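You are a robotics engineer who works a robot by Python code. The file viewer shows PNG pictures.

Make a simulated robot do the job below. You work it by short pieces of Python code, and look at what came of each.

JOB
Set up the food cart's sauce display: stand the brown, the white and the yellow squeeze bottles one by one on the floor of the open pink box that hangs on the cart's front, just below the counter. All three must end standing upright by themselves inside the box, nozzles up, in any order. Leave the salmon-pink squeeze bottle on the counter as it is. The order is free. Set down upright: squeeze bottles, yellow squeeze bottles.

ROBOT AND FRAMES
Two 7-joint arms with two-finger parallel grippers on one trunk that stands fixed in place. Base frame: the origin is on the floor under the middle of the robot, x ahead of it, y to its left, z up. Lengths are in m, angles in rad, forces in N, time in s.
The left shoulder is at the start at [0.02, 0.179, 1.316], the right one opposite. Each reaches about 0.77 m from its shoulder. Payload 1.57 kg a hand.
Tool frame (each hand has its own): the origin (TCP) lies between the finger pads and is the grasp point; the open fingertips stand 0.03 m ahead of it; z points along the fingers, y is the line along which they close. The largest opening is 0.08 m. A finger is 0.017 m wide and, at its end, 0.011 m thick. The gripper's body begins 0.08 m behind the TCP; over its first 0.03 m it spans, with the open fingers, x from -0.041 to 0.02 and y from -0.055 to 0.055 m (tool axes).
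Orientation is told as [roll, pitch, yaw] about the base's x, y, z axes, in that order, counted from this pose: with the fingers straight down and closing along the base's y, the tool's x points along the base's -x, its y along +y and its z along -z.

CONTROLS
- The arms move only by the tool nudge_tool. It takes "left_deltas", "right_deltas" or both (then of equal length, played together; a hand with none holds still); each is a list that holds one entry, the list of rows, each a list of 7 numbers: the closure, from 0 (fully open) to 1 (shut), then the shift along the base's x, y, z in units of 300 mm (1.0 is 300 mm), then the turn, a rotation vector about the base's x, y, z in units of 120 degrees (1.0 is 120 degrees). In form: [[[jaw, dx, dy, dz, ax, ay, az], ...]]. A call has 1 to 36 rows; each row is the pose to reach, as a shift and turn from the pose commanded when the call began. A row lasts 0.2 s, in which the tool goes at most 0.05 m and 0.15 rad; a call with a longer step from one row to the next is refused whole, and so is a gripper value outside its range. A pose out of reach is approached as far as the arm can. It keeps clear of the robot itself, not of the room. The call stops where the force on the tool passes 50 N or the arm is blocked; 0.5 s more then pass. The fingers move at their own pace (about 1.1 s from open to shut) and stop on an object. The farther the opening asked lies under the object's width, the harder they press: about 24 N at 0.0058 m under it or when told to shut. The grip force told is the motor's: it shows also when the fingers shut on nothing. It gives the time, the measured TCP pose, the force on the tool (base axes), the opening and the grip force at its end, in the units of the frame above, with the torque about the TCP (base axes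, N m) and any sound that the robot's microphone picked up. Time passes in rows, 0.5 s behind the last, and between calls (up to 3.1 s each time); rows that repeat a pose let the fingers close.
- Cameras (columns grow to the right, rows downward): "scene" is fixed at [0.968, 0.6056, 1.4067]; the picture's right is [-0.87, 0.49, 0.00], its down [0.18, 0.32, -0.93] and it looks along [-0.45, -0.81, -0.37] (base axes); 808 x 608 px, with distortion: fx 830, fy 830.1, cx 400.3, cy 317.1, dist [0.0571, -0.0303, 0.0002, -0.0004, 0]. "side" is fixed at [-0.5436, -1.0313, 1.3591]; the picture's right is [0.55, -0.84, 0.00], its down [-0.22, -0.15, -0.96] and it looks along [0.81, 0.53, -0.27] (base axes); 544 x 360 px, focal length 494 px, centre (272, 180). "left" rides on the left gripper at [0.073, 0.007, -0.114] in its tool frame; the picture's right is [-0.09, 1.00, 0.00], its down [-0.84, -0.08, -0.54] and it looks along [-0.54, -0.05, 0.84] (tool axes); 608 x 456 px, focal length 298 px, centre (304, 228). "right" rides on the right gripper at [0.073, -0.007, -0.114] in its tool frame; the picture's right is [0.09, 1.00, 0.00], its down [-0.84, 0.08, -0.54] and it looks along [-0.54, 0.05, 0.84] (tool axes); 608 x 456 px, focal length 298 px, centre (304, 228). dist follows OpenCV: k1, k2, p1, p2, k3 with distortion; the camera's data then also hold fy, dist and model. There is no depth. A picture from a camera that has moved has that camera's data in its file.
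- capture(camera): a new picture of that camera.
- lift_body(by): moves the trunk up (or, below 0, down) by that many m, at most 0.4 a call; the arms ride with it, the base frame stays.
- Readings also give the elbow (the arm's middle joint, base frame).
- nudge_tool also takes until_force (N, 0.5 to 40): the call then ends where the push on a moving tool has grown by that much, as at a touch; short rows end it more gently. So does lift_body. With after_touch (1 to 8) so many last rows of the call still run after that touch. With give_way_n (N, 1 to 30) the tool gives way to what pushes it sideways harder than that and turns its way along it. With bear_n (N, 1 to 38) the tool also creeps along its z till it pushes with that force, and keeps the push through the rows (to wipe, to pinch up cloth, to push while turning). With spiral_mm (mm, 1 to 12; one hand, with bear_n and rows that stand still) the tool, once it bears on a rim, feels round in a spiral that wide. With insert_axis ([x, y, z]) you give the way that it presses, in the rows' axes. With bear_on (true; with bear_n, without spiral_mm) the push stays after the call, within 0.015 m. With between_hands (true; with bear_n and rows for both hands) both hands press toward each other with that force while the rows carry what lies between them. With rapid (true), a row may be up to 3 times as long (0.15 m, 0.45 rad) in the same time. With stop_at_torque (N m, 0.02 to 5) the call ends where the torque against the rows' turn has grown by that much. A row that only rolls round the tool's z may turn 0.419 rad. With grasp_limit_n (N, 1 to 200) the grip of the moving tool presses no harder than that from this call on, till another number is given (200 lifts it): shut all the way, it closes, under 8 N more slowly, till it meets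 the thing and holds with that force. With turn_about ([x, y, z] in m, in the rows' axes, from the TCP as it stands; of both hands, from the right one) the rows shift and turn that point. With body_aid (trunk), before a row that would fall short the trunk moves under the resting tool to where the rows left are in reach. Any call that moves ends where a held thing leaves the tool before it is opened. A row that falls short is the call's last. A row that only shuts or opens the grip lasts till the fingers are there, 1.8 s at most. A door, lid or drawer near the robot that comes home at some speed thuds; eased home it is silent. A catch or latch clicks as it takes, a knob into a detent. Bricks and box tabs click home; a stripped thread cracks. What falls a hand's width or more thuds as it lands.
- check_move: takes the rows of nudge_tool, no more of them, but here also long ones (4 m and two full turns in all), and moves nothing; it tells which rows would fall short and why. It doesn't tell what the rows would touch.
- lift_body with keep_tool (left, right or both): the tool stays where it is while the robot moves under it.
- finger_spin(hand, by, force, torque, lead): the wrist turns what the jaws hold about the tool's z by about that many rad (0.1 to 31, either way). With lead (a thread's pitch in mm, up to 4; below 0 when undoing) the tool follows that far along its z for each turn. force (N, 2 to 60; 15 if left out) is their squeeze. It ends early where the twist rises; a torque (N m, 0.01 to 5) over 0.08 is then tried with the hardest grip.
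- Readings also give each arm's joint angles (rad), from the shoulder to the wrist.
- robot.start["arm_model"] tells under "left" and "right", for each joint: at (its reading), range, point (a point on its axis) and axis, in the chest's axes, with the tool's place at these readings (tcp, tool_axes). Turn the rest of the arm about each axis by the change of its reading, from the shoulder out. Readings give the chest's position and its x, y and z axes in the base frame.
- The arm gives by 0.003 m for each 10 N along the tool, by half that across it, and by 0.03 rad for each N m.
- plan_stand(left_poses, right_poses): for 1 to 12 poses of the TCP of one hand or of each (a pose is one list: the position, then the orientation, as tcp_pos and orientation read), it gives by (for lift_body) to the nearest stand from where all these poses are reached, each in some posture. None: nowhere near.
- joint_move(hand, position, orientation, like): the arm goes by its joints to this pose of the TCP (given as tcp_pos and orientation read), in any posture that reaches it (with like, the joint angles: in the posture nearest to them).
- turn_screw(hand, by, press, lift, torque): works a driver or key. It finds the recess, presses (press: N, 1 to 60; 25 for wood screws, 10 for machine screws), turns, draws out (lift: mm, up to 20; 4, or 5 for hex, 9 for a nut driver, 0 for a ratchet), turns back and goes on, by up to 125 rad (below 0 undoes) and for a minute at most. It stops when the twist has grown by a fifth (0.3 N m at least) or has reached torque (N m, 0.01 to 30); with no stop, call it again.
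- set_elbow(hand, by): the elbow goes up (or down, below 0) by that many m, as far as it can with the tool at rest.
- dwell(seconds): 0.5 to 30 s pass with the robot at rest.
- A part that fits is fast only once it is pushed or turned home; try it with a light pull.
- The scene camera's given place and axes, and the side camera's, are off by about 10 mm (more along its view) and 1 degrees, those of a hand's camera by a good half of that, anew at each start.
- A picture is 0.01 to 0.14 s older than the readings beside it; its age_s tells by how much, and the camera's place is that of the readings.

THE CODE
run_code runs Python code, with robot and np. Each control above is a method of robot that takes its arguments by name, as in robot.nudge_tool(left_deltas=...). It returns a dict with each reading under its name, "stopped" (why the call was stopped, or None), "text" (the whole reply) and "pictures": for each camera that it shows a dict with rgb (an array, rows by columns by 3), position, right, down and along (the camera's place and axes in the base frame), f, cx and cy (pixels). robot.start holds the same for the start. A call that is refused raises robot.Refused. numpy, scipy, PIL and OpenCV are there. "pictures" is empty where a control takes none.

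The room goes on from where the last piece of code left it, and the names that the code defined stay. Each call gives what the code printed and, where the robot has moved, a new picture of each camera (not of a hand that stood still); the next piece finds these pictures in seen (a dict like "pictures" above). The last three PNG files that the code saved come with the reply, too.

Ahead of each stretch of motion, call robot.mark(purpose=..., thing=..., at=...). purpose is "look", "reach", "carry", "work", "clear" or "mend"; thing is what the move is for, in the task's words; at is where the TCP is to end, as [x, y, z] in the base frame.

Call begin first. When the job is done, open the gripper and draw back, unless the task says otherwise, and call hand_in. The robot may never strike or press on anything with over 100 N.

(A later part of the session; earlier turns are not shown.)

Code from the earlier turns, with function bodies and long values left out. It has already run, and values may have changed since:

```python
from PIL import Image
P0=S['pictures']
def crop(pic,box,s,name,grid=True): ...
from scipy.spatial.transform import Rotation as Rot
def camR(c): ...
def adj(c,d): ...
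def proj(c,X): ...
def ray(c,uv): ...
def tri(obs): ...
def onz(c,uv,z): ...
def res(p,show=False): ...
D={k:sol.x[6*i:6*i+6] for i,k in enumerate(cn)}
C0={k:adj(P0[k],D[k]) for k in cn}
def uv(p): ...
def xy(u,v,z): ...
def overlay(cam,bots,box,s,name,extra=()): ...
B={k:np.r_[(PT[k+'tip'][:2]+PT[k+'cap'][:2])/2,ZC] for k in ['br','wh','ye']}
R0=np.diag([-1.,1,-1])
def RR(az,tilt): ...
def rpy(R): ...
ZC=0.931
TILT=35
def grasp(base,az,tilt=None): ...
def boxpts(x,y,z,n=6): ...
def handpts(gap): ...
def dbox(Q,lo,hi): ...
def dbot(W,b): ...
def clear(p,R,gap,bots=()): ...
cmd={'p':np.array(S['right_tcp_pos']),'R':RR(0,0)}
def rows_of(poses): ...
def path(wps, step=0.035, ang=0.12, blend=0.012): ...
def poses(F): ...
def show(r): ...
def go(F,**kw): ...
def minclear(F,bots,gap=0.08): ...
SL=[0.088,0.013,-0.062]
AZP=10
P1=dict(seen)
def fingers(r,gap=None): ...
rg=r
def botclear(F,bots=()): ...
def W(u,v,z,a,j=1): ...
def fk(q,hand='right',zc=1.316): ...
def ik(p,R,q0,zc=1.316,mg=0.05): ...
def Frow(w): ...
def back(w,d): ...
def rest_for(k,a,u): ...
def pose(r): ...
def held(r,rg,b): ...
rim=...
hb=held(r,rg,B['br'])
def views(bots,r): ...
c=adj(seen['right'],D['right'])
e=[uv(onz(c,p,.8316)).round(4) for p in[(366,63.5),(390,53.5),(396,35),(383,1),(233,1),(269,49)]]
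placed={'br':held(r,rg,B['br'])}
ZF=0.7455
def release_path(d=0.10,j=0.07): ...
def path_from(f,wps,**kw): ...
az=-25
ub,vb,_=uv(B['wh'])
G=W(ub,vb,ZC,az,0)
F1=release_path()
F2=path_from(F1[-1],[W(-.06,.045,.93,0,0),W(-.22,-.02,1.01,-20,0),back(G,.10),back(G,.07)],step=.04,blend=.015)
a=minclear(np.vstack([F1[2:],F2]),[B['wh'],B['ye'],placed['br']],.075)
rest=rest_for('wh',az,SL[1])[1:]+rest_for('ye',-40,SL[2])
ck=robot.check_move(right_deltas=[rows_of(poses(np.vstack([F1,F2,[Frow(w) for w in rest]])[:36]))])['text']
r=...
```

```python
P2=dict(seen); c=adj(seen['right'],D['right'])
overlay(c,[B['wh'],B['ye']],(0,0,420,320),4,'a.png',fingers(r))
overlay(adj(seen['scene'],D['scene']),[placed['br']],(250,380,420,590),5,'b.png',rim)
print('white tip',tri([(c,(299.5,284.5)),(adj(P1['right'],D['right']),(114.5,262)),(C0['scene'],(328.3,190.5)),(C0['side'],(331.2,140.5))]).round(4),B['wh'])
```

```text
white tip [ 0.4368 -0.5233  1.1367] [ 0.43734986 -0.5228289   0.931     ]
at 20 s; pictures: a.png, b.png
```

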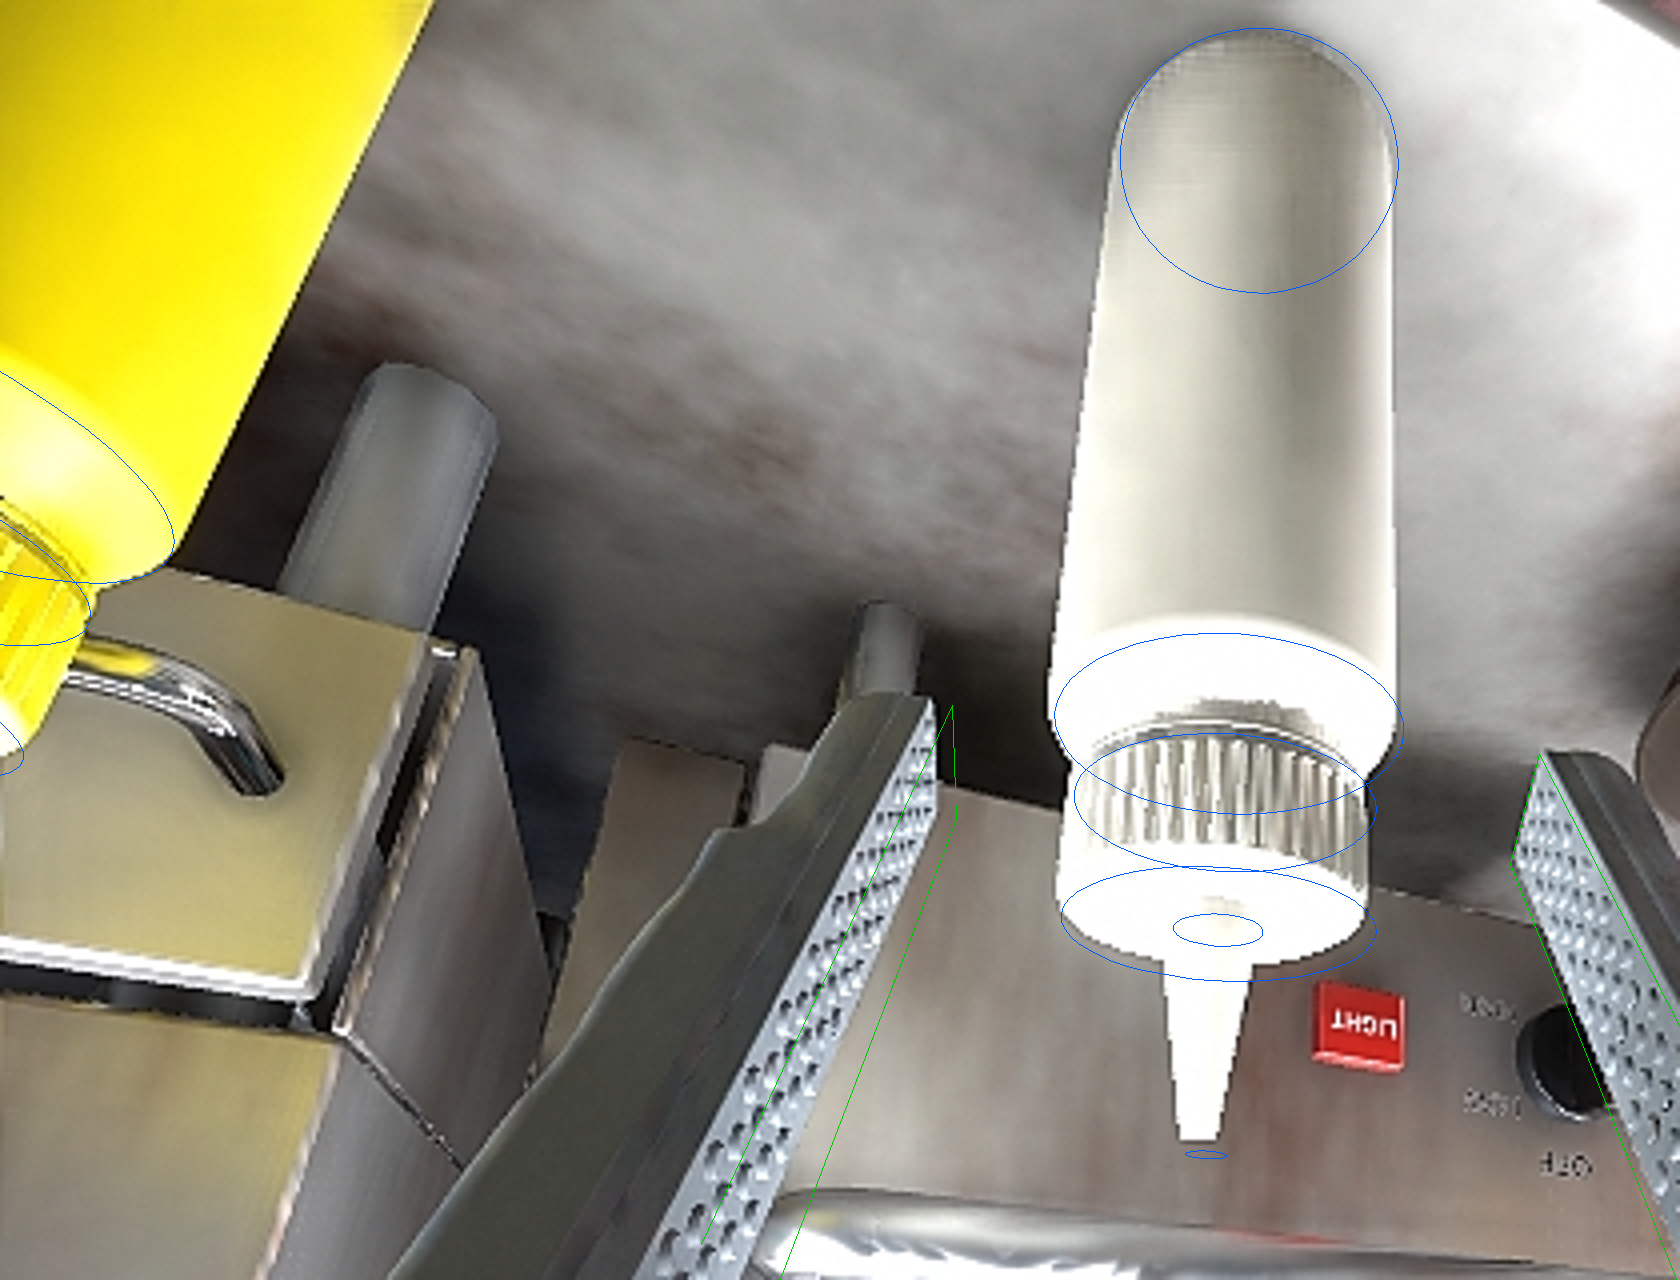

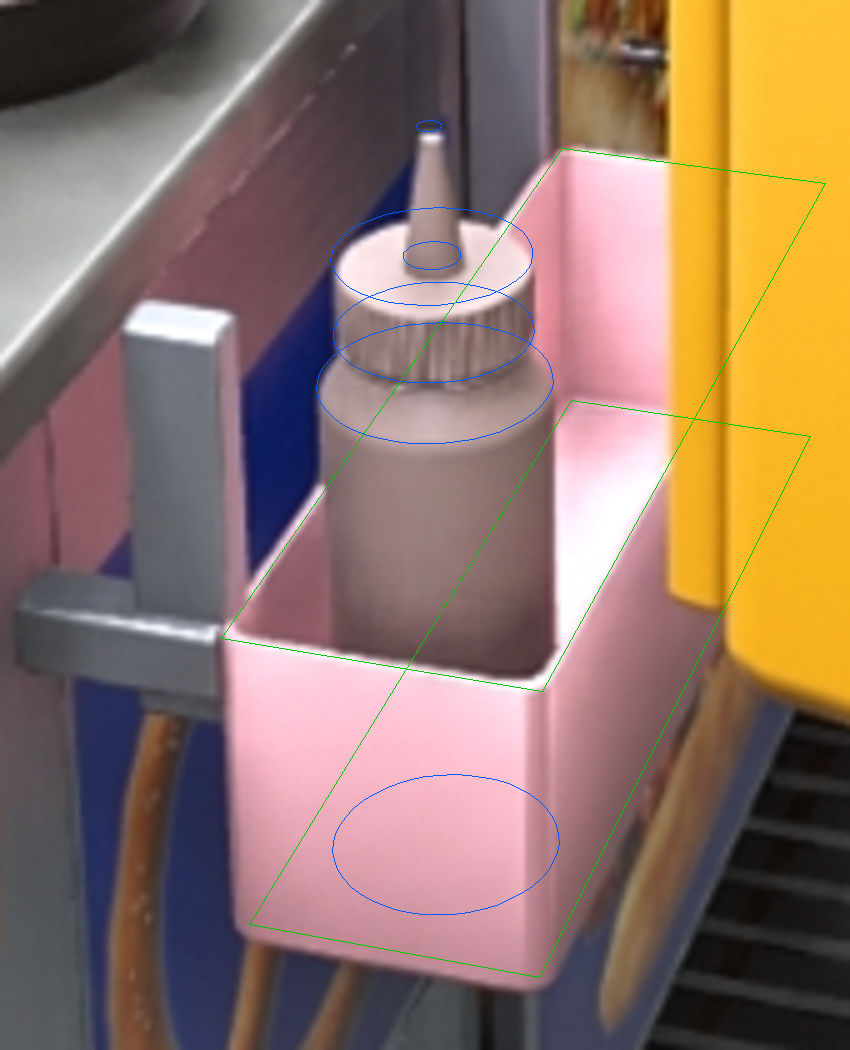

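```python
B['wh'][:2]=[0.437,-0.5232]; ub,vb,_=uv(B['wh']); G=W(ub,vb,ZC-.001,az,0)
F1=path([G],step=.025); F1=np.vstack([F1,F1[-1]]); F1[-1,5]=1
F2=path_from(F1[-1],[W(ub,vb+.002,.975,az),W(-.14,-.015,.97,-8),W(SL[1]-.025,.003,.925,AZP),W(SL[1]-.004,0,.89,AZP),W(SL[1],0,.85,AZP)],step=.037,blend=.015)
a,b=minclear(F2,[B['ye'],placed['br']],.058),botclear(F2,[B['ye'],placed['br']]); print(len(F2),a,b)
ck=robot.check_move(right_deltas=[rows_of(poses(np.vstack([F1,F2,[Frow(W(SL[1],0,ZF-.005,AZP))]])))])['text']; print(ck)
if min(*a.values(),*b.values())>8 and 'every row' in ck:
    rg=r=go(F1,grasp_limit_n=15)
    if not r['stopped'] and 0.054<r['right_finger_gap']<0.06:
        robot.mark(purpose='carry',thing='white squeeze bottle',at=W(SL[1],0,ZF,AZP)[0].tolist()); r=go(F2)
        hb=held(r,rg,B['wh']); print(uv(hb).round(4))
```

```text
13 {'ctr': 37, 'front': 60, 'pn': 112, 'pf': 102, 'rim': 117, 'grill': 44, 'b0': 95, 'b1': 39} {'ctr': 11, 'pn': 44, 'pf': 81, 'rim': 18, 'pan': 42, 'b0': 121, 'b1': 18}
every row is in reach
stopped None
t 22.5
left_tcp_pos [0.3962, -0.0551, 1.2317]
left_force [-0.2, 0.0, 0.4]
right_tcp_pos [0.4311, -0.519, 1.0579]
right_orientation [0.002, -0.612, -0.434]
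right_force [-0.1, -0.6, -0.5]
right_ft_torque [-0.05, -0.03, 0.03]
right_finger_gap 0.0575
right_grip_force 14.6
right_joint angles [0.024, 1.225, 0.037, 1.628, 0.934, -1.11, 0.532]
right_elbow [0.0511, -0.4561, 1.2184]
right joints allow a turn about the tool's z of [5.061, -3.665]
chest position [0.0001, -0.0008, 1.3153]
{"right joints allow a turn about the tool's z of": [5.061, -3.665]}
cmd [ 0.4308 -0.5203  1.0588] [ 0.    -0.611 -0.436]
stopped None
t 25.6
left_tcp_pos [0.3966, -0.0552, 1.2316]
left_force [0.3, -0.6, -0.4]
right_tcp_pos [0.5253, -0.2523, 0.9789]
right_orientation [0.0, -0.606, 0.173]
right_force [0.3, -0.1, -4.3]
right_ft_torque [0.0, 0.07, 0.01]
right_finger_gap 0.0575
right_grip_force 13.4
right_joint angles [0.513, 0.731, -0.536, 1.606, 0.707, -1.129, 0.272]
right_elbow [0.1501, -0.3646, 1.1269]
right joints allow a turn about the tool's z of [3.665, -3.665]
chest position [0.0005, -0.0008, 1.3153]
{"right joints allow a turn about the tool's z of": [3.665, -3.665]}
cmd [ 0.5247 -0.2528  0.9788] [ 0.    -0.611  0.175]
[ 0.0125 -0.001   0.852 ]
at 26 s; pictures: scene, right, side
```

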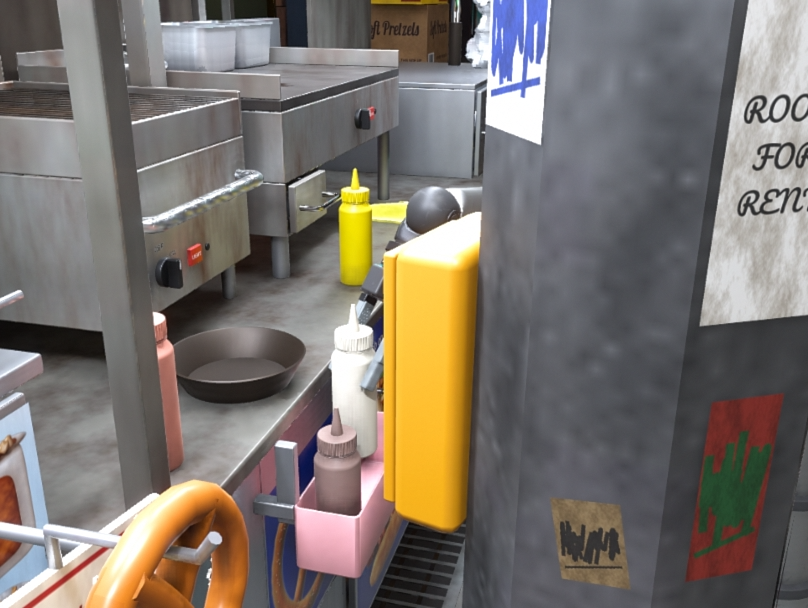

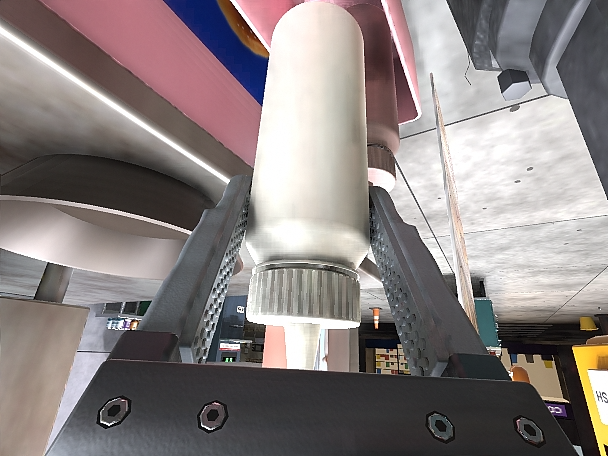

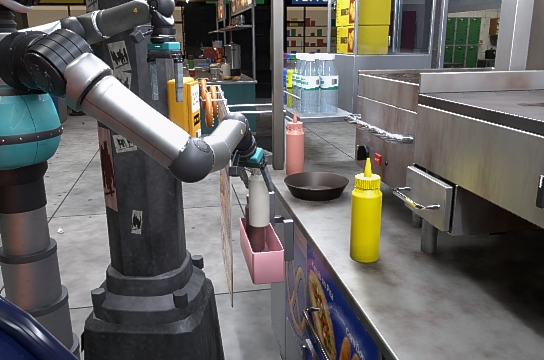

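```python
def lower(u,a,k):
    r=go(path([W(u,0,ZF+.007,a)],step=0.025))
    if r['stopped']: return r
    zs=np.arange(ZF+.0055,ZF-.0076,-.0015)
    r=go(np.array([Frow(W(u,0,z,a)) for z in zs]),until_force=3.5)
    print(uv(held(r,rg,B[k])).round(4)); return r
r=lower(SL[1],AZP,'wh')
```

```text
stopped None
t 27.3
left_tcp_pos [0.3965, -0.0551, 1.2316]
left_force [-0.2, 0.4, -0.2]
right_tcp_pos [0.5246, -0.2507, 0.8805]
right_orientation [0.0, -0.61, 0.172]
right_force [-0.5, 1.1, -4.2]
right_ft_torque [0.01, 0.03, 0.02]
right_finger_gap 0.0575
right_grip_force 14.1
right_joint angles [0.443, 0.618, -0.586, 1.335, 0.641, -0.862, 0.182]
right_elbow [0.1486, -0.3383, 1.1016]
right joints allow a turn about the tool's z of [3.84, -4.887]
chest position [0.0005, -0.0008, 1.3153]
{"right joints allow a turn about the tool's z of": [3.84, -4.887]}
cmd [ 0.5247 -0.2528  0.8813] [-0.    -0.611  0.175]
stopped stopped in row 9 (right hand): the force on the tool changed by as much as was asked; the commanded pose now lies on the row's line, as far along as the tool got
t 29.5
left_tcp_pos [0.3963, -0.055, 1.2316]
left_force [0.0, -0.7, 0.3]
right_tcp_pos [0.524, -0.251, 0.8726]
right_orientation [0.002, -0.61, 0.17]
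right_force [0.4, -0.2, -2.7]
right_ft_torque [-0.01, -0.01, 0.02]
right_finger_gap 0.0575
right_grip_force 13.8
right_joint angles [0.445, 0.602, -0.592, 1.299, 0.641, -0.836, 0.166]
right_elbow [0.1475, -0.3288, 1.1019]
right joints allow a turn about the tool's z of [3.84, -5.061]
chest position [0.0002, -0.0007, 1.3153]
{"right joints allow a turn about the tool's z of": [3.84, -5.061], 'stopped in row 9 (right hand)': "the force on the tool changed by as much as was asked; the commanded pose now lies on the row's line, as far along as the tool got"}
cmd [ 0.524  -0.251   0.8726] [-0.    -0.611  0.175]
[1.300e-02 7.000e-04 7.457e-01]
at 30 s; pictures: scene, right, side
```

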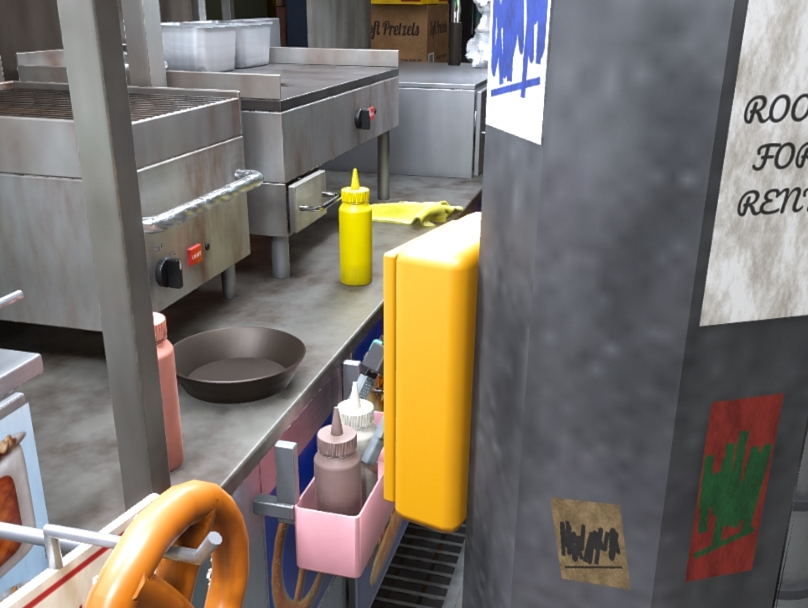

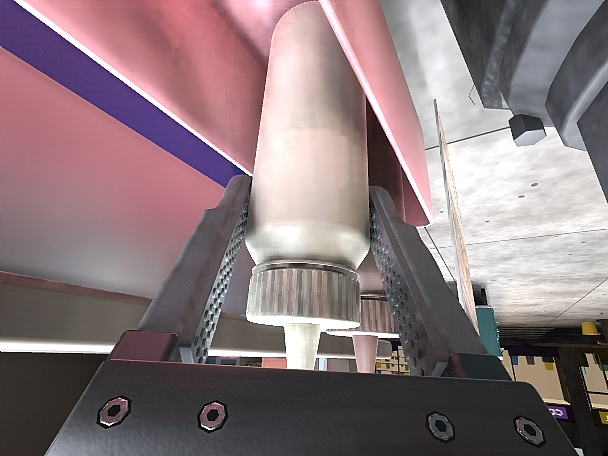

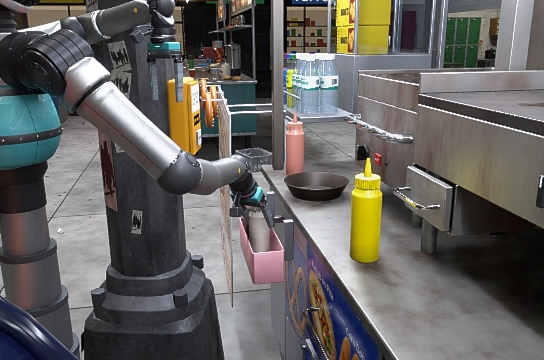

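```python
placed['wh']=held(r,rg,B['wh'])
cmd['p']=np.array([*W(SL[1],0,ZF,AZP)[0][:2],r['right_tcp_pos'][2]])
print('drawer handle',uv(tri([(adj(P2['right'],D['right']),(45,172)),(C0['scene'],(322,208)),(C0['side'],(394,191))])).round(3))
az=-38; ub,vb,_=uv(B['ye']); G=W(ub,vb,ZC-.001,az,0)
F1=release_path()
F2=path_from(F1[-1],[W(-.14,.05,.90,2,0),W(-.37,-.02,1.0,-33,0),back(G,.10),back(G,.07)],step=.04,blend=.015)
a=minclear(np.vstack([F1,F2]),[B['ye'],placed['br'],placed['wh']],.075); print(len(F1),len(F2),a)
def carry_ye(f): return path_from(f,[W(ub,vb+.003,.975,az),W(-.26,-.01,.975,-12),W(SL[2]-.035,.012,.945,AZP),W(SL[2]-.004,0.002,.90,AZP),W(SL[2],0.001,.85,AZP)],step=.038,blend=.015)
F3=carry_ye(np.array([*Frow(G)[:5],1]))
allF=np.vstack([F1[-1:],F2,[Frow(G)],F3,[Frow(W(SL[2],0,ZF-.005,AZP))]]); print(len(allF))
ck=robot.check_move(right_deltas=[rows_of(poses(allF))])['text']; print(ck)
if min(a.values())>=6 and 'every row' in ck:
    robot.mark(purpose='clear',thing='white squeeze bottle',at=F1[-1,:3].tolist()); r=go(F1)
    if not r['stopped']:
        robot.mark(purpose='reach',thing='yellow squeeze bottle',at=G[0].tolist()); r=go(F2)
```

```text
drawer handle [-0.41  -0.204  1.066]
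6 15 {'ctr': 33, 'front': 38, 'pn': 55, 'pf': 91, 'rim': 11, 'grill': 72, 'b0': 19, 'b1': 17, 'b2': 8}
33
every row is in reach
stopped None
t 31.6
left_tcp_pos [0.3962, -0.0551, 1.2317]
left_force [0.1, 0.5, 0.4]
right_tcp_pos [0.4662, -0.2609, 0.9557]
right_orientation [0.002, -0.61, 0.17]
right_force [-0.7, 0.0, 0.3]
right_ft_torque [-0.01, -0.02, 0.04]
right_finger_gap 0.0744
right_grip_force 0.1
right_joint angles [0.279, 0.846, -0.473, 1.805, 0.672, -1.061, 0.363]
right_elbow [0.098, -0.3884, 1.1265]
right joints allow a turn about the tool's z of [3.665, -3.84]
chest position [0.0001, -0.0008, 1.3153]
{"right joints allow a turn about the tool's z of": [3.665, -3.84]}
cmd [ 0.4682 -0.2628  0.9545] [-0.    -0.611  0.175]
stopped None
t 35.0
left_tcp_pos [0.3964, -0.0549, 1.2317]
left_force [-0.5, -0.7, 0.4]
right_tcp_pos [0.285, -0.6315, 1.1152]
right_orientation [0.004, -0.61, -0.661]
right_force [0.7, -0.7, 0.1]
right_ft_torque [-0.02, 0.04, -0.03]
right_finger_gap 0.08
right_grip_force 0.1
right_joint angles [-0.73, 1.079, 1.066, 1.681, 1.038, -1.285, 0.325]
right_elbow [-0.0495, -0.4475, 1.2193]
right joints allow a turn about the tool's z of [4.712, -3.316]
chest position [0.0003, -0.0007, 1.3148]
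{"right joints allow a turn about the tool's z of": [4.712, -3.316]}
cmd [ 0.2858 -0.6313  1.1162] [-0.    -0.611 -0.663]
at 35 s; pictures: scene, right, side
```

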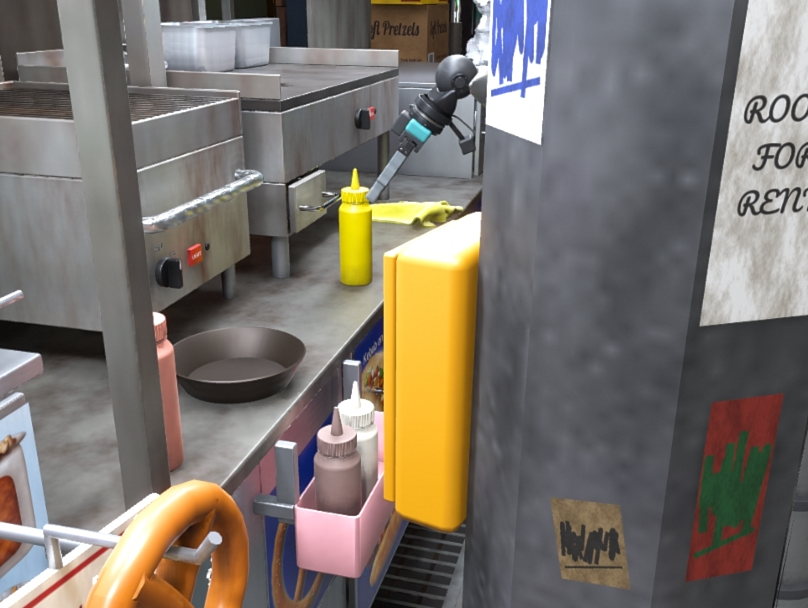

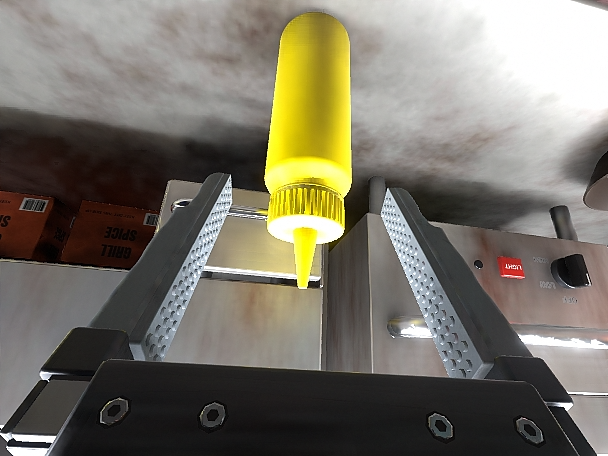

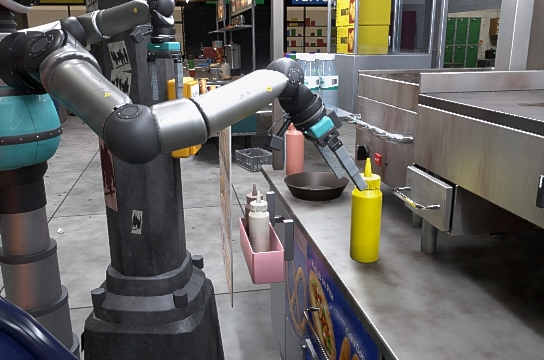

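```python
c=adj(seen['right'],D['right']); print('yellow tip predicted',proj(c,B['ye']+[0,0,.205]).round(1),'seen (302.5,288)')
F1=path([G],step=.025); F1=np.vstack([F1,F1[-1]]); F1[-1,5]=1
F2=carry_ye(F1[-1]); Fd=np.array([Frow(W(SL[2],0,z,AZP)) for z in(.82,.79,.77,ZF)])
a,b=minclear(F2,placed.values(),.058),botclear(F2,placed.values()); print(len(F2),a,b,minclear(Fd,placed.values(),.075))
ck=robot.check_move(right_deltas=[rows_of(poses(np.vstack([F1,F2,Fd])))])['text']; print(ck)
if min(*a.values(),*b.values())>8 and 'every row' in ck:
    rg=r=go(F1,grasp_limit_n=15)
    if not r['stopped'] and 0.054<r['right_finger_gap']<0.06:
        robot.mark(purpose='carry',thing='yellow squeeze bottle',at=W(SL[2],0,ZF,AZP)[0].tolist()); r=go(F2)
        hb=held(r,rg,B['ye']); print(uv(hb).round(4))
```

```text
yellow tip predicted [[303.2 288.3]] seen (302.5,288)
15 {'ctr': 37, 'front': 61, 'pn': 53, 'pf': 162, 'rim': 117, 'grill': 35, 'b0': 101, 'b1': 38} {'ctr': 12, 'pn': 33, 'pf': 153, 'rim': 18, 'pan': 58, 'b0': 93, 'b1': 17} {'ctr': 18, 'front': 38, 'pn': 12, 'pf': 153, 'rim': 13, 'grill': 161, 'b0': 84, 'b1': 15}
every row is in reach
stopped None
t 37.9
left_tcp_pos [0.3964, -0.0549, 1.2317]
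left_force [-0.3, 0.4, -1.0]
right_tcp_pos [0.3171, -0.6547, 1.0591]
right_orientation [0.0, -0.612, -0.664]
right_force [1.2, 0.5, -0.2]
right_ft_torque [0.04, 0.0, 0.01]
right_finger_gap 0.0576
right_grip_force 13.8
right_joint angles [-0.625, 1.178, 0.752, 1.449, 1.058, -1.033, 0.333]
right_elbow [-0.0168, -0.4604, 1.2285]
right joints allow a turn about the tool's z of [4.712, -3.316]
chest position [0.0003, -0.0006, 1.3148]
{"right joints allow a turn about the tool's z of": [4.712, -3.316]}
cmd [ 0.3175 -0.6561  1.0588] [-0.    -0.611 -0.663]
stopped None
t 41.4
left_tcp_pos [0.3963, -0.0555, 1.2321]
left_force [-0.7, 0.2, -1.0]
right_tcp_pos [0.4705, -0.3037, 0.9781]
right_orientation [0.0, -0.611, 0.174]
right_force [0.1, 0.0, -4.0]
right_ft_torque [-0.03, 0.05, 0.05]
right_finger_gap 0.0575
right_grip_force 13.4
right_joint angles [-1.157, 2.272, 0.298, 1.778, 0.34, -0.271, 1.782]
right_elbow [0.2105, -0.3957, 1.3673]
right joints allow a turn about the tool's z of [1.222, -5.934]
chest position [0.0003, -0.001, 1.3156]
{"right joints allow a turn about the tool's z of": [1.222, -5.934]}
cmd [ 0.4707 -0.3048  0.9788] [ 0.    -0.611  0.175]
[-6.1e-02  7.0e-04  8.5e-01]
at 41 s; pictures: scene, right, side
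```

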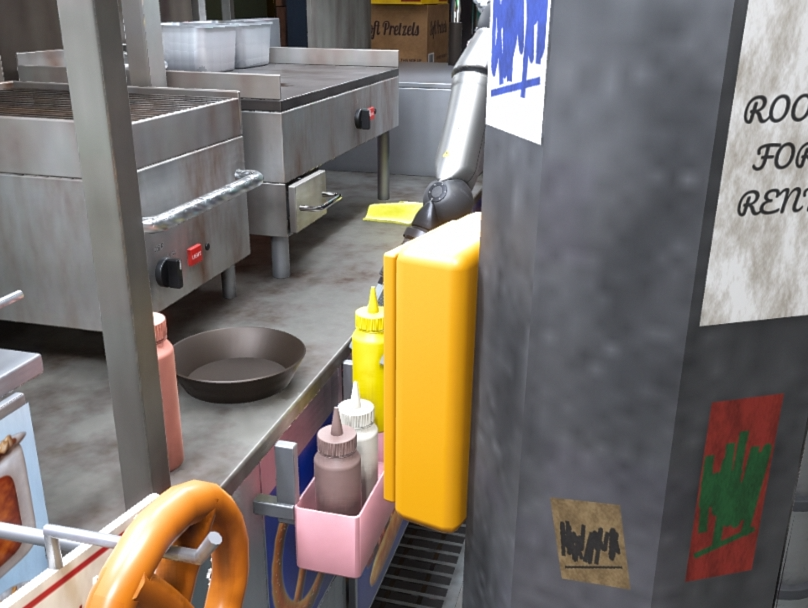

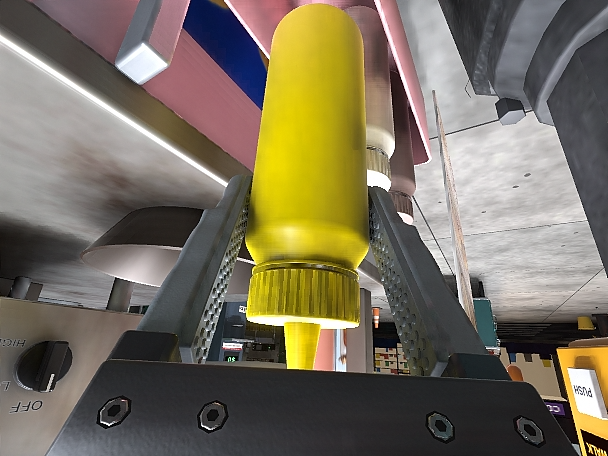

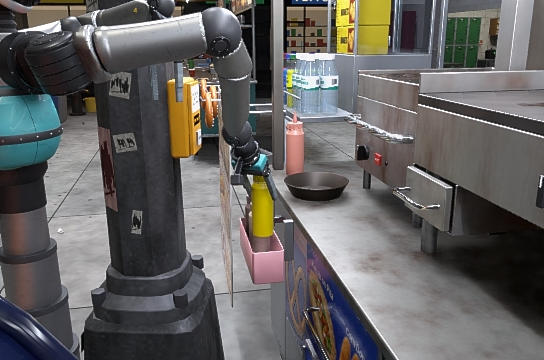

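```python
print(robot.check_move(right_deltas=[rows_of(poses(np.array([Frow(W(SL[2],0.001,z,AZP)) for z in(.845,.84,.835,.83,.82,.79,ZF)])))])['text'])
cs=adj(seen['side'],D['side'])
PL=fk(r['left_joint angles'],'left')[2]; PR=fk(r['right_joint angles'])[2]
print('right elbow px',proj(cs,PR[3]),'depth',(PR[3]-cs['position'])@cs['along'])
A_=np.array([.4035,.197]); B_=np.array([.452,.116]); face=A_+np.linspace(0,1,30)[:,None]*(B_-A_)
for n,(a_,b_) in dict(upper=(PL[2],PL[3]),fore1=(PL[3],PL[4]),fore2=(PL[4],PL[5])).items():
    L=a_[:2]+np.linspace(0,1,30)[:,None]*(b_-a_)[:2]; print(n,np.linalg.norm(L[:,None]-face,axis=2).min().round(3))
overlay(cs,[hb],(60,0,320,300),4,'a.png',rim+[PL,PR])
overlay(adj(seen['right'],D['right']),[hb,*placed.values()],(100,0,450,340),4,'b.png',rim)
```

```text
right hand would fall short: row 4, 5, 6, 7 (row 4: joint 1, 2 at its end (1 is at the shoulder); short by 0.004 m and 0.0 rad; another posture of the arm reaches the last pose; with body_aid the robot looks for a place from which the rows are in reach)
right elbow px [[217.3326341   31.77179927]] depth 0.9239381125245071
upper 0.097
fore1 0.084
fore2 0.084
at 41 s; pictures: scene, side, a.png, b.png
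```

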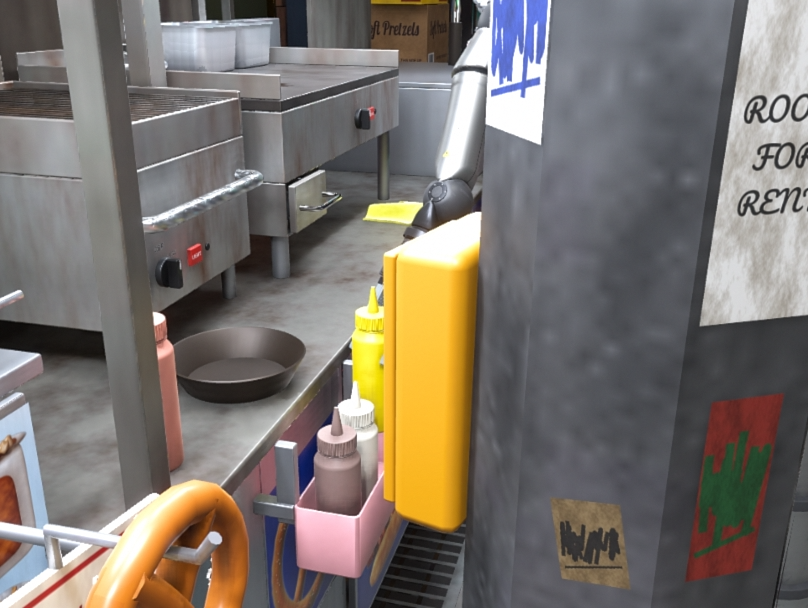

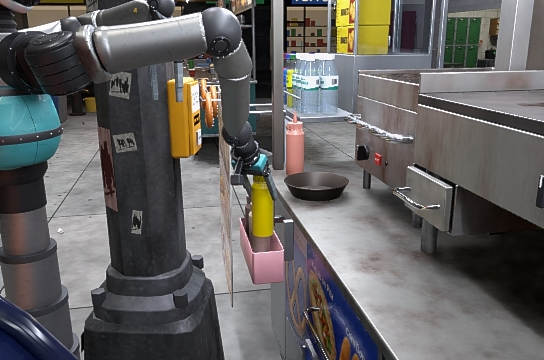

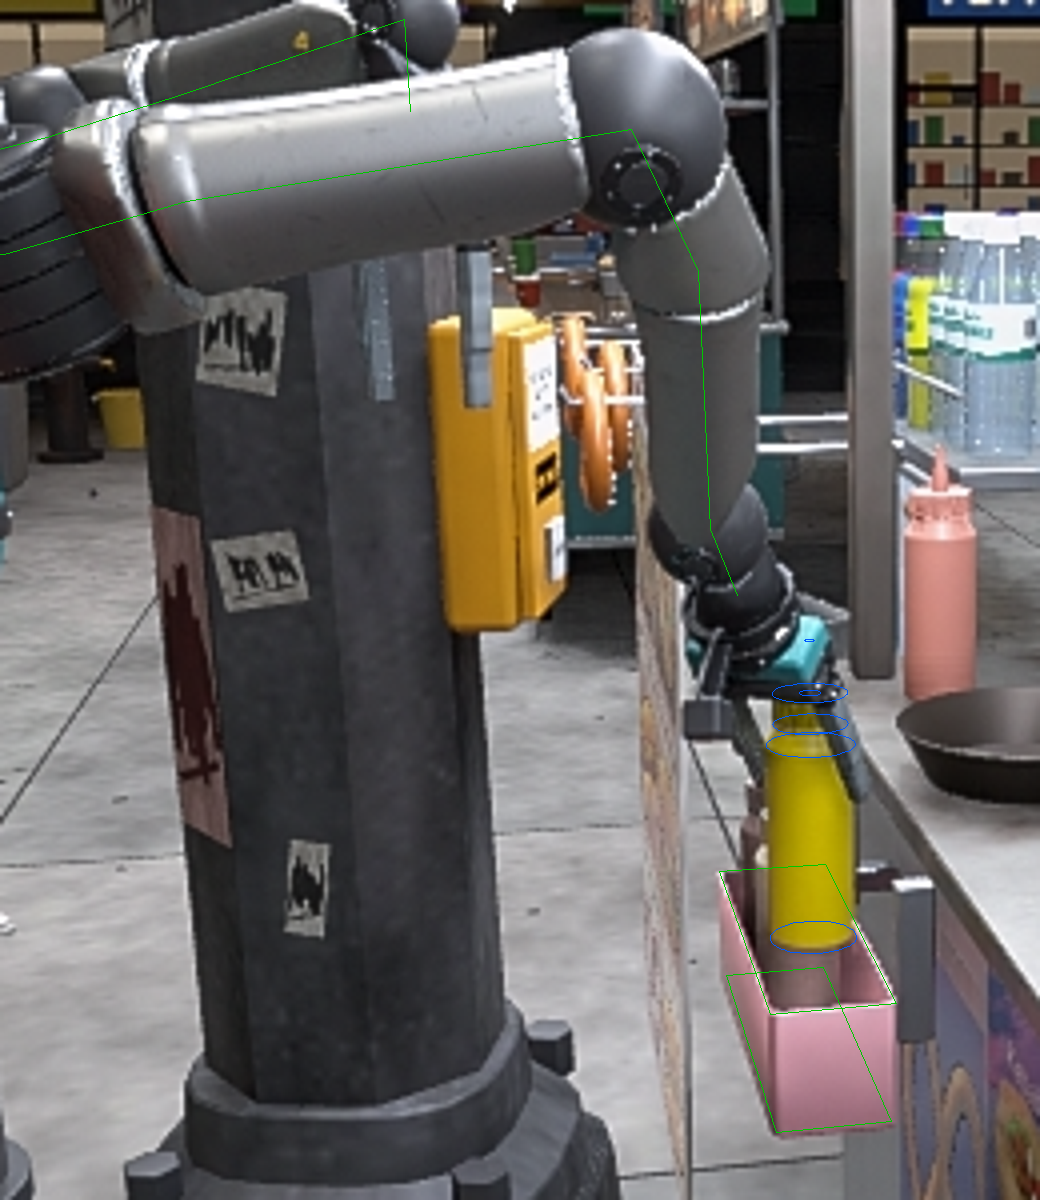

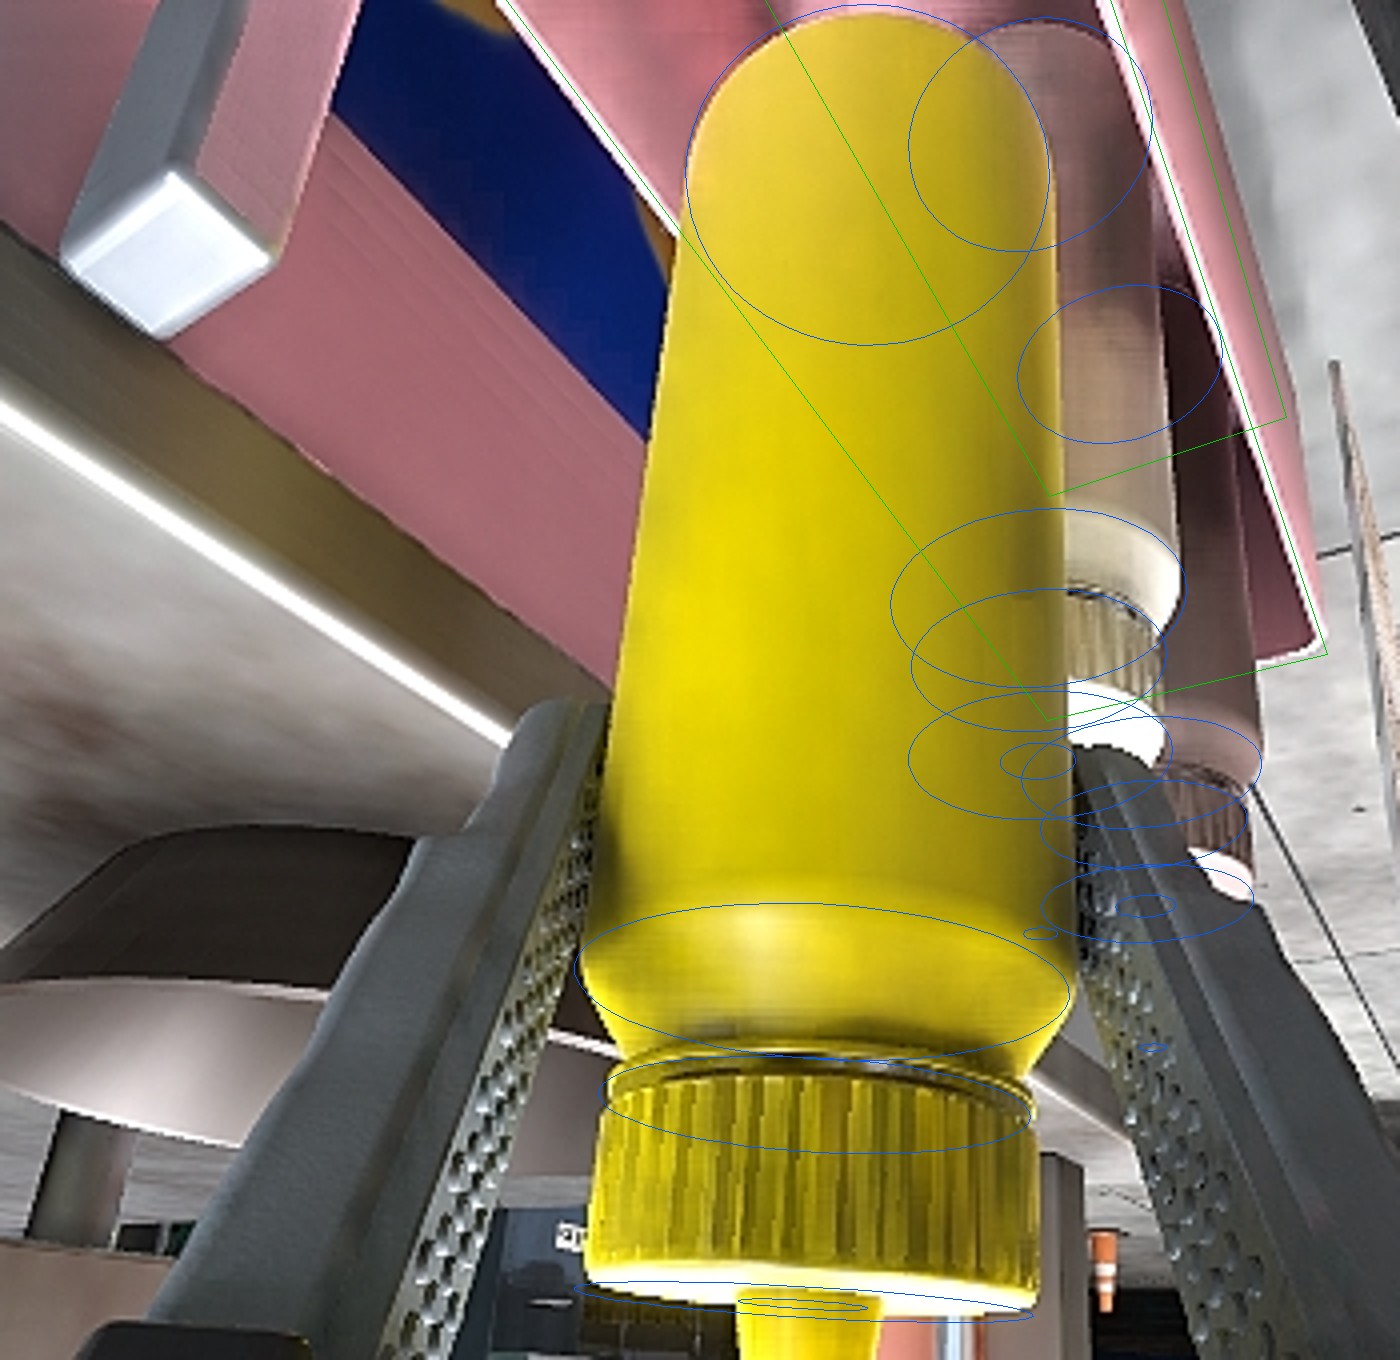

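```python
c=adj(seen['right'],D['right']); e=[uv(onz(c,p,.9102)).round(4) for p in[(142.5,42.5),(168.5,64.5),(140.5,84),(116,63.5)]]; print('near post',e)
if max(x[0] for x in e)<-0.115:
    z0=r['chest position'][2]
    r=robot.lift_body(by=-0.099); show(r)
    cmd['p']=cmd['p']+[0,0,r['chest position'][2]-z0]
    hb=held(r,rg,B['ye']); print('bottle',uv(hb).round(4),'cmd',cmd['p'])
    if not r['stopped'] and r['right_force'][2]<-2.5 and hb[2]<0.756:
        F=np.array([[*(cmd['p']-[0,0,d]),AZP,TILT,1] for d in np.arange(.0015,.0121,.0015)])
        ck=robot.check_move(right_deltas=[rows_of(poses(F))])['text']; print(ck)
        if 'every row' in ck:
            r=go(F,until_force=3.5); print(uv(held(r,rg,B['ye'])).round(4))
```

```text
near post [array([-0.1376, -0.0421,  0.9102]), array([-0.1248, -0.0415,  0.9102]), array([-0.1243, -0.0647,  0.9102]), array([-0.1373, -0.0638,  0.9102])]
stopped None
t 43.1
left_tcp_pos [0.3969, -0.0547, 1.1329]
left_force [-0.4, -1.0, 0.8]
right_tcp_pos [0.4705, -0.3028, 0.8794]
right_orientation [0.0, -0.611, 0.172]
right_force [0.4, 1.0, -4.7]
right_ft_torque [-0.01, 0.03, -0.01]
right_finger_gap 0.0575
right_grip_force 13.6
right_joint angles [-1.161, 2.274, 0.304, 1.775, 0.346, -0.269, 1.778]
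right_elbow [0.209, -0.3964, 1.2693]
chest position [0.0002, 0.0003, 1.216]
bottle [-0.0604  0.0013  0.7513] cmd [ 0.47065941 -0.30481456  0.87922982]
every row is in reach
stopped stopped in row 7 (right hand): the force on the tool changed by as much as was asked; the commanded pose now lies on the row's line, as far along as the tool got
t 45.0
left_tcp_pos [0.3978, -0.0544, 1.1326]
left_force [0.5, 0.2, -0.4]
right_tcp_pos [0.4699, -0.3044, 0.8726]
right_orientation [-0.002, -0.611, 0.172]
right_force [-0.5, -0.2, -2.1]
right_ft_torque [0.03, 0.02, -0.01]
right_finger_gap 0.0575
right_grip_force 13.8
right_joint angles [-1.162, 2.346, 0.229, 1.759, 0.08, -0.255, 2.108]
right_elbow [0.2215, -0.3837, 1.2743]
right joints allow a turn about the tool's z of [0.873, -5.934]
chest position [0.001, -0.0002, 1.2159]
{"right joints allow a turn about the tool's z of": [0.873, -5.934], 'stopped in row 7 (right hand)': "the force on the tool changed by as much as was asked; the commanded pose now lies on the row's line, as far along as the tool got"}
cmd [ 0.4699 -0.3044  0.8726] [-0.    -0.611  0.175]
[-6.200e-02  4.000e-04  7.445e-01]
at 45 s; pictures: scene, right, left, side
```

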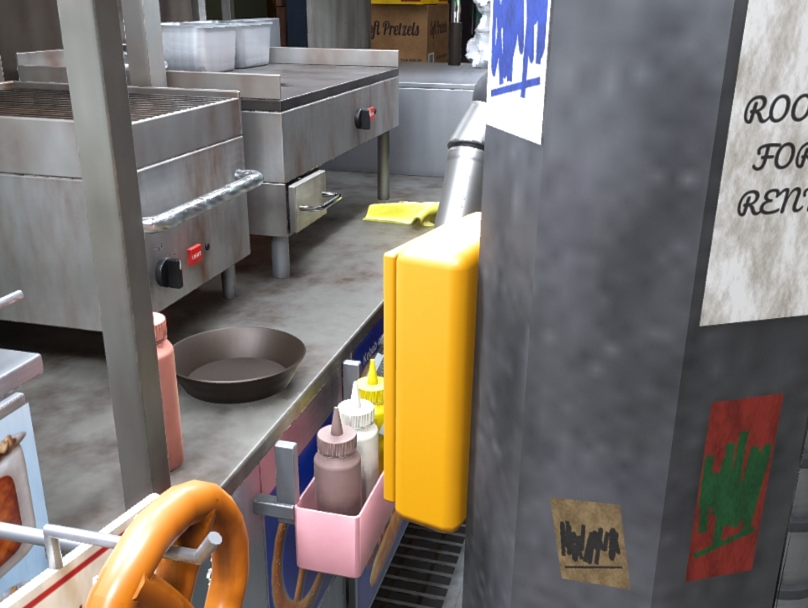

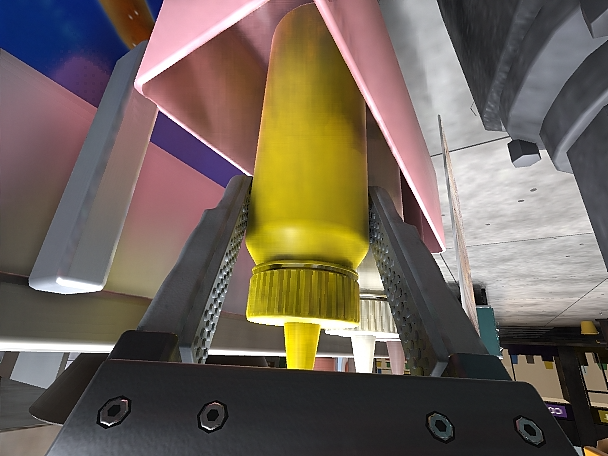

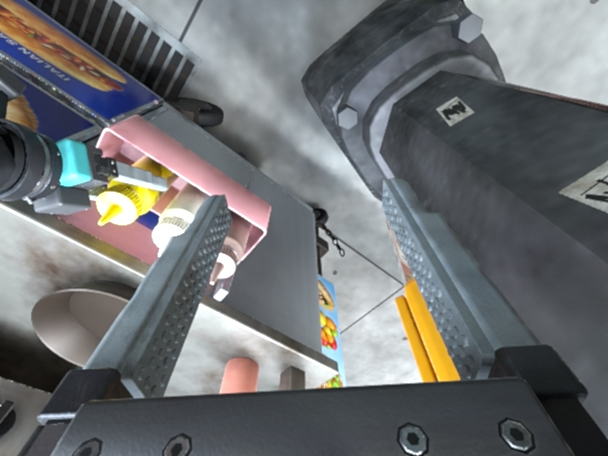

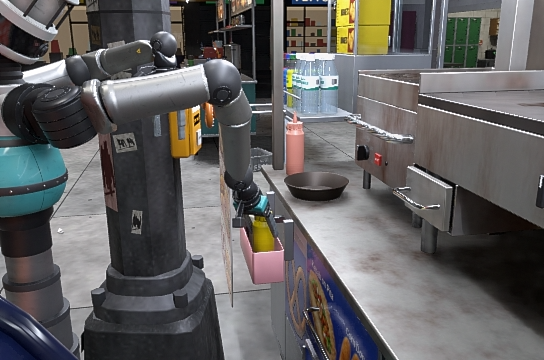

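```python
placed['ye']=held(r,rg,B['ye'])
p=cmd['p'].copy(); z=cmd['R'][:,2]; f0=np.array([*p,AZP,TILT,.07])
F=np.vstack([f0,path_from(f0,[(p-.09*z,AZP,TILT,.07),(p-.16*z+[0,0,.035],AZP,TILT,0)],step=.03)])
a=minclear(F,placed.values(),.075); print(a)
ck=robot.check_move(right_deltas=[rows_of(poses(F))])['text']; print(ck)
if min(a.values())>=6 and 'every row' in ck:
    robot.mark(purpose='clear',thing='yellow squeeze bottle',at=F[-1,:3].tolist()); r=go(F); print(r['text'])
```

```text
{'ctr': 34, 'front': 40, 'pn': 13, 'pf': 154, 'rim': 11, 'grill': 169, 'b0': 85, 'b1': 16, 'b2': 7}
every row is in reach
stopped None
t 47.6
left_tcp_pos [0.3976, -0.0546, 1.1326]
left_force [-0.7, 0.3, -0.3]
right_tcp_pos [0.379, -0.3204, 1.0382]
right_orientation [0.002, -0.617, 0.171]
right_force [-0.1, 0.4, 0.4]
right_ft_torque [0.0, -0.01, 0.01]
right_finger_gap 0.08
right_grip_force 0.2
right_joint angles [-0.244, 2.475, -0.386, 2.271, 0.239, -0.089, 2.018]
right_elbow [0.0988, -0.3674, 1.4245]
right joints allow a turn about the tool's z of [2.269, -6.109]
chest position [0.0008, -0.0003, 1.2159]
{"right joints allow a turn about the tool's z of": [2.269, -6.109]}
cmd [ 0.3795 -0.3203  1.0387] [-0.    -0.611  0.175]
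t: 47.6
left_tcp_pos: [0.3976, -0.0546, 1.1326]
left_orientation: [-0.001, -0.001, 0.0]
left_force: [-0.7, 0.3, -0.3]
left_ft_torque: [0.0, -0.02, 0.01]
left_finger_gap: 0.0802
left_grip_force: 0.1
left_joint angles: [1.751, 0.133, -1.375, 1.422, -1.422, 1.812, -1.817]
left_elbow: [0.3071, 0.1899, 1.2739]
right_tcp_pos: [0.379, -0.3204, 1.0382]
right_orientation: [0.002, -0.617, 0.171]
right_force: [-0.1, 0.4, 0.4]
right_ft_torque: [0.0, -0.01, 0.01]
right_finger_gap: 0.08
right_grip_force: 0.2
right_joint angles: [-0.244, 2.475, -0.386, 2.271, 0.239, -0.089, 2.018]
right_elbow: [0.0988, -0.3674, 1.4245]
right joints allow a turn about the tool's z of: [2.269, -6.109]
trunk travel left (down, up): [-0.269, 0.301]
chest position: [0.0008, -0.0003, 1.2159]
chest axes: [[1.0, 0.0, 0.0], [0.0, 1.0, 0.0], [0.0, 0.0, 1.0]]
at 48 s; pictures: scene, right, side
```

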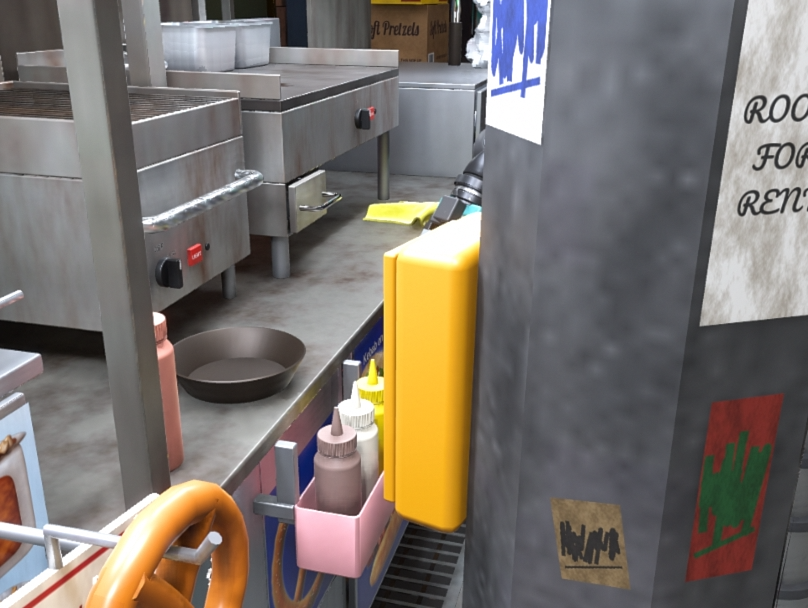

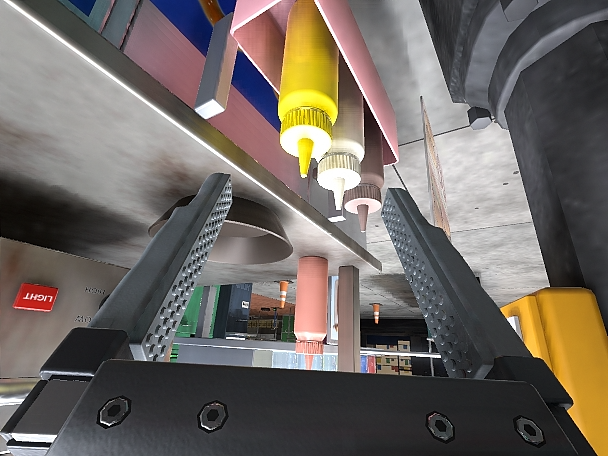

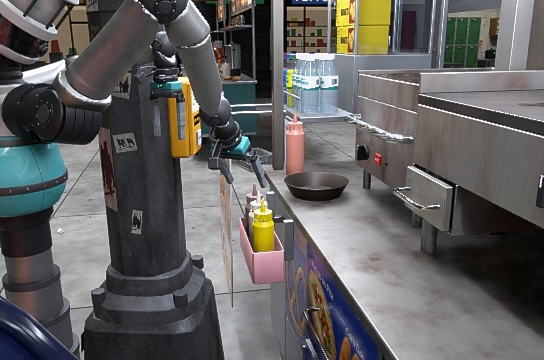

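```python
L=robot.capture(camera='left')['pictures']['left']
overlay(adj(L,D['left']),placed.values(),(70,90,300,320),5,'a.png',rim)
overlay(adj(seen['right'],D['right']),placed.values(),(200,0,420,250),5,'b.png')
Image.fromarray(np.hstack([P0['scene']['rgb'][90:590,120:490],seen['scene']['rgb'][90:590,120:490]])).resize((1480,1000),Image.LANCZOS).save('c.png')
```

```text
at 48 s; pictures: a.png, b.png, c.png
```

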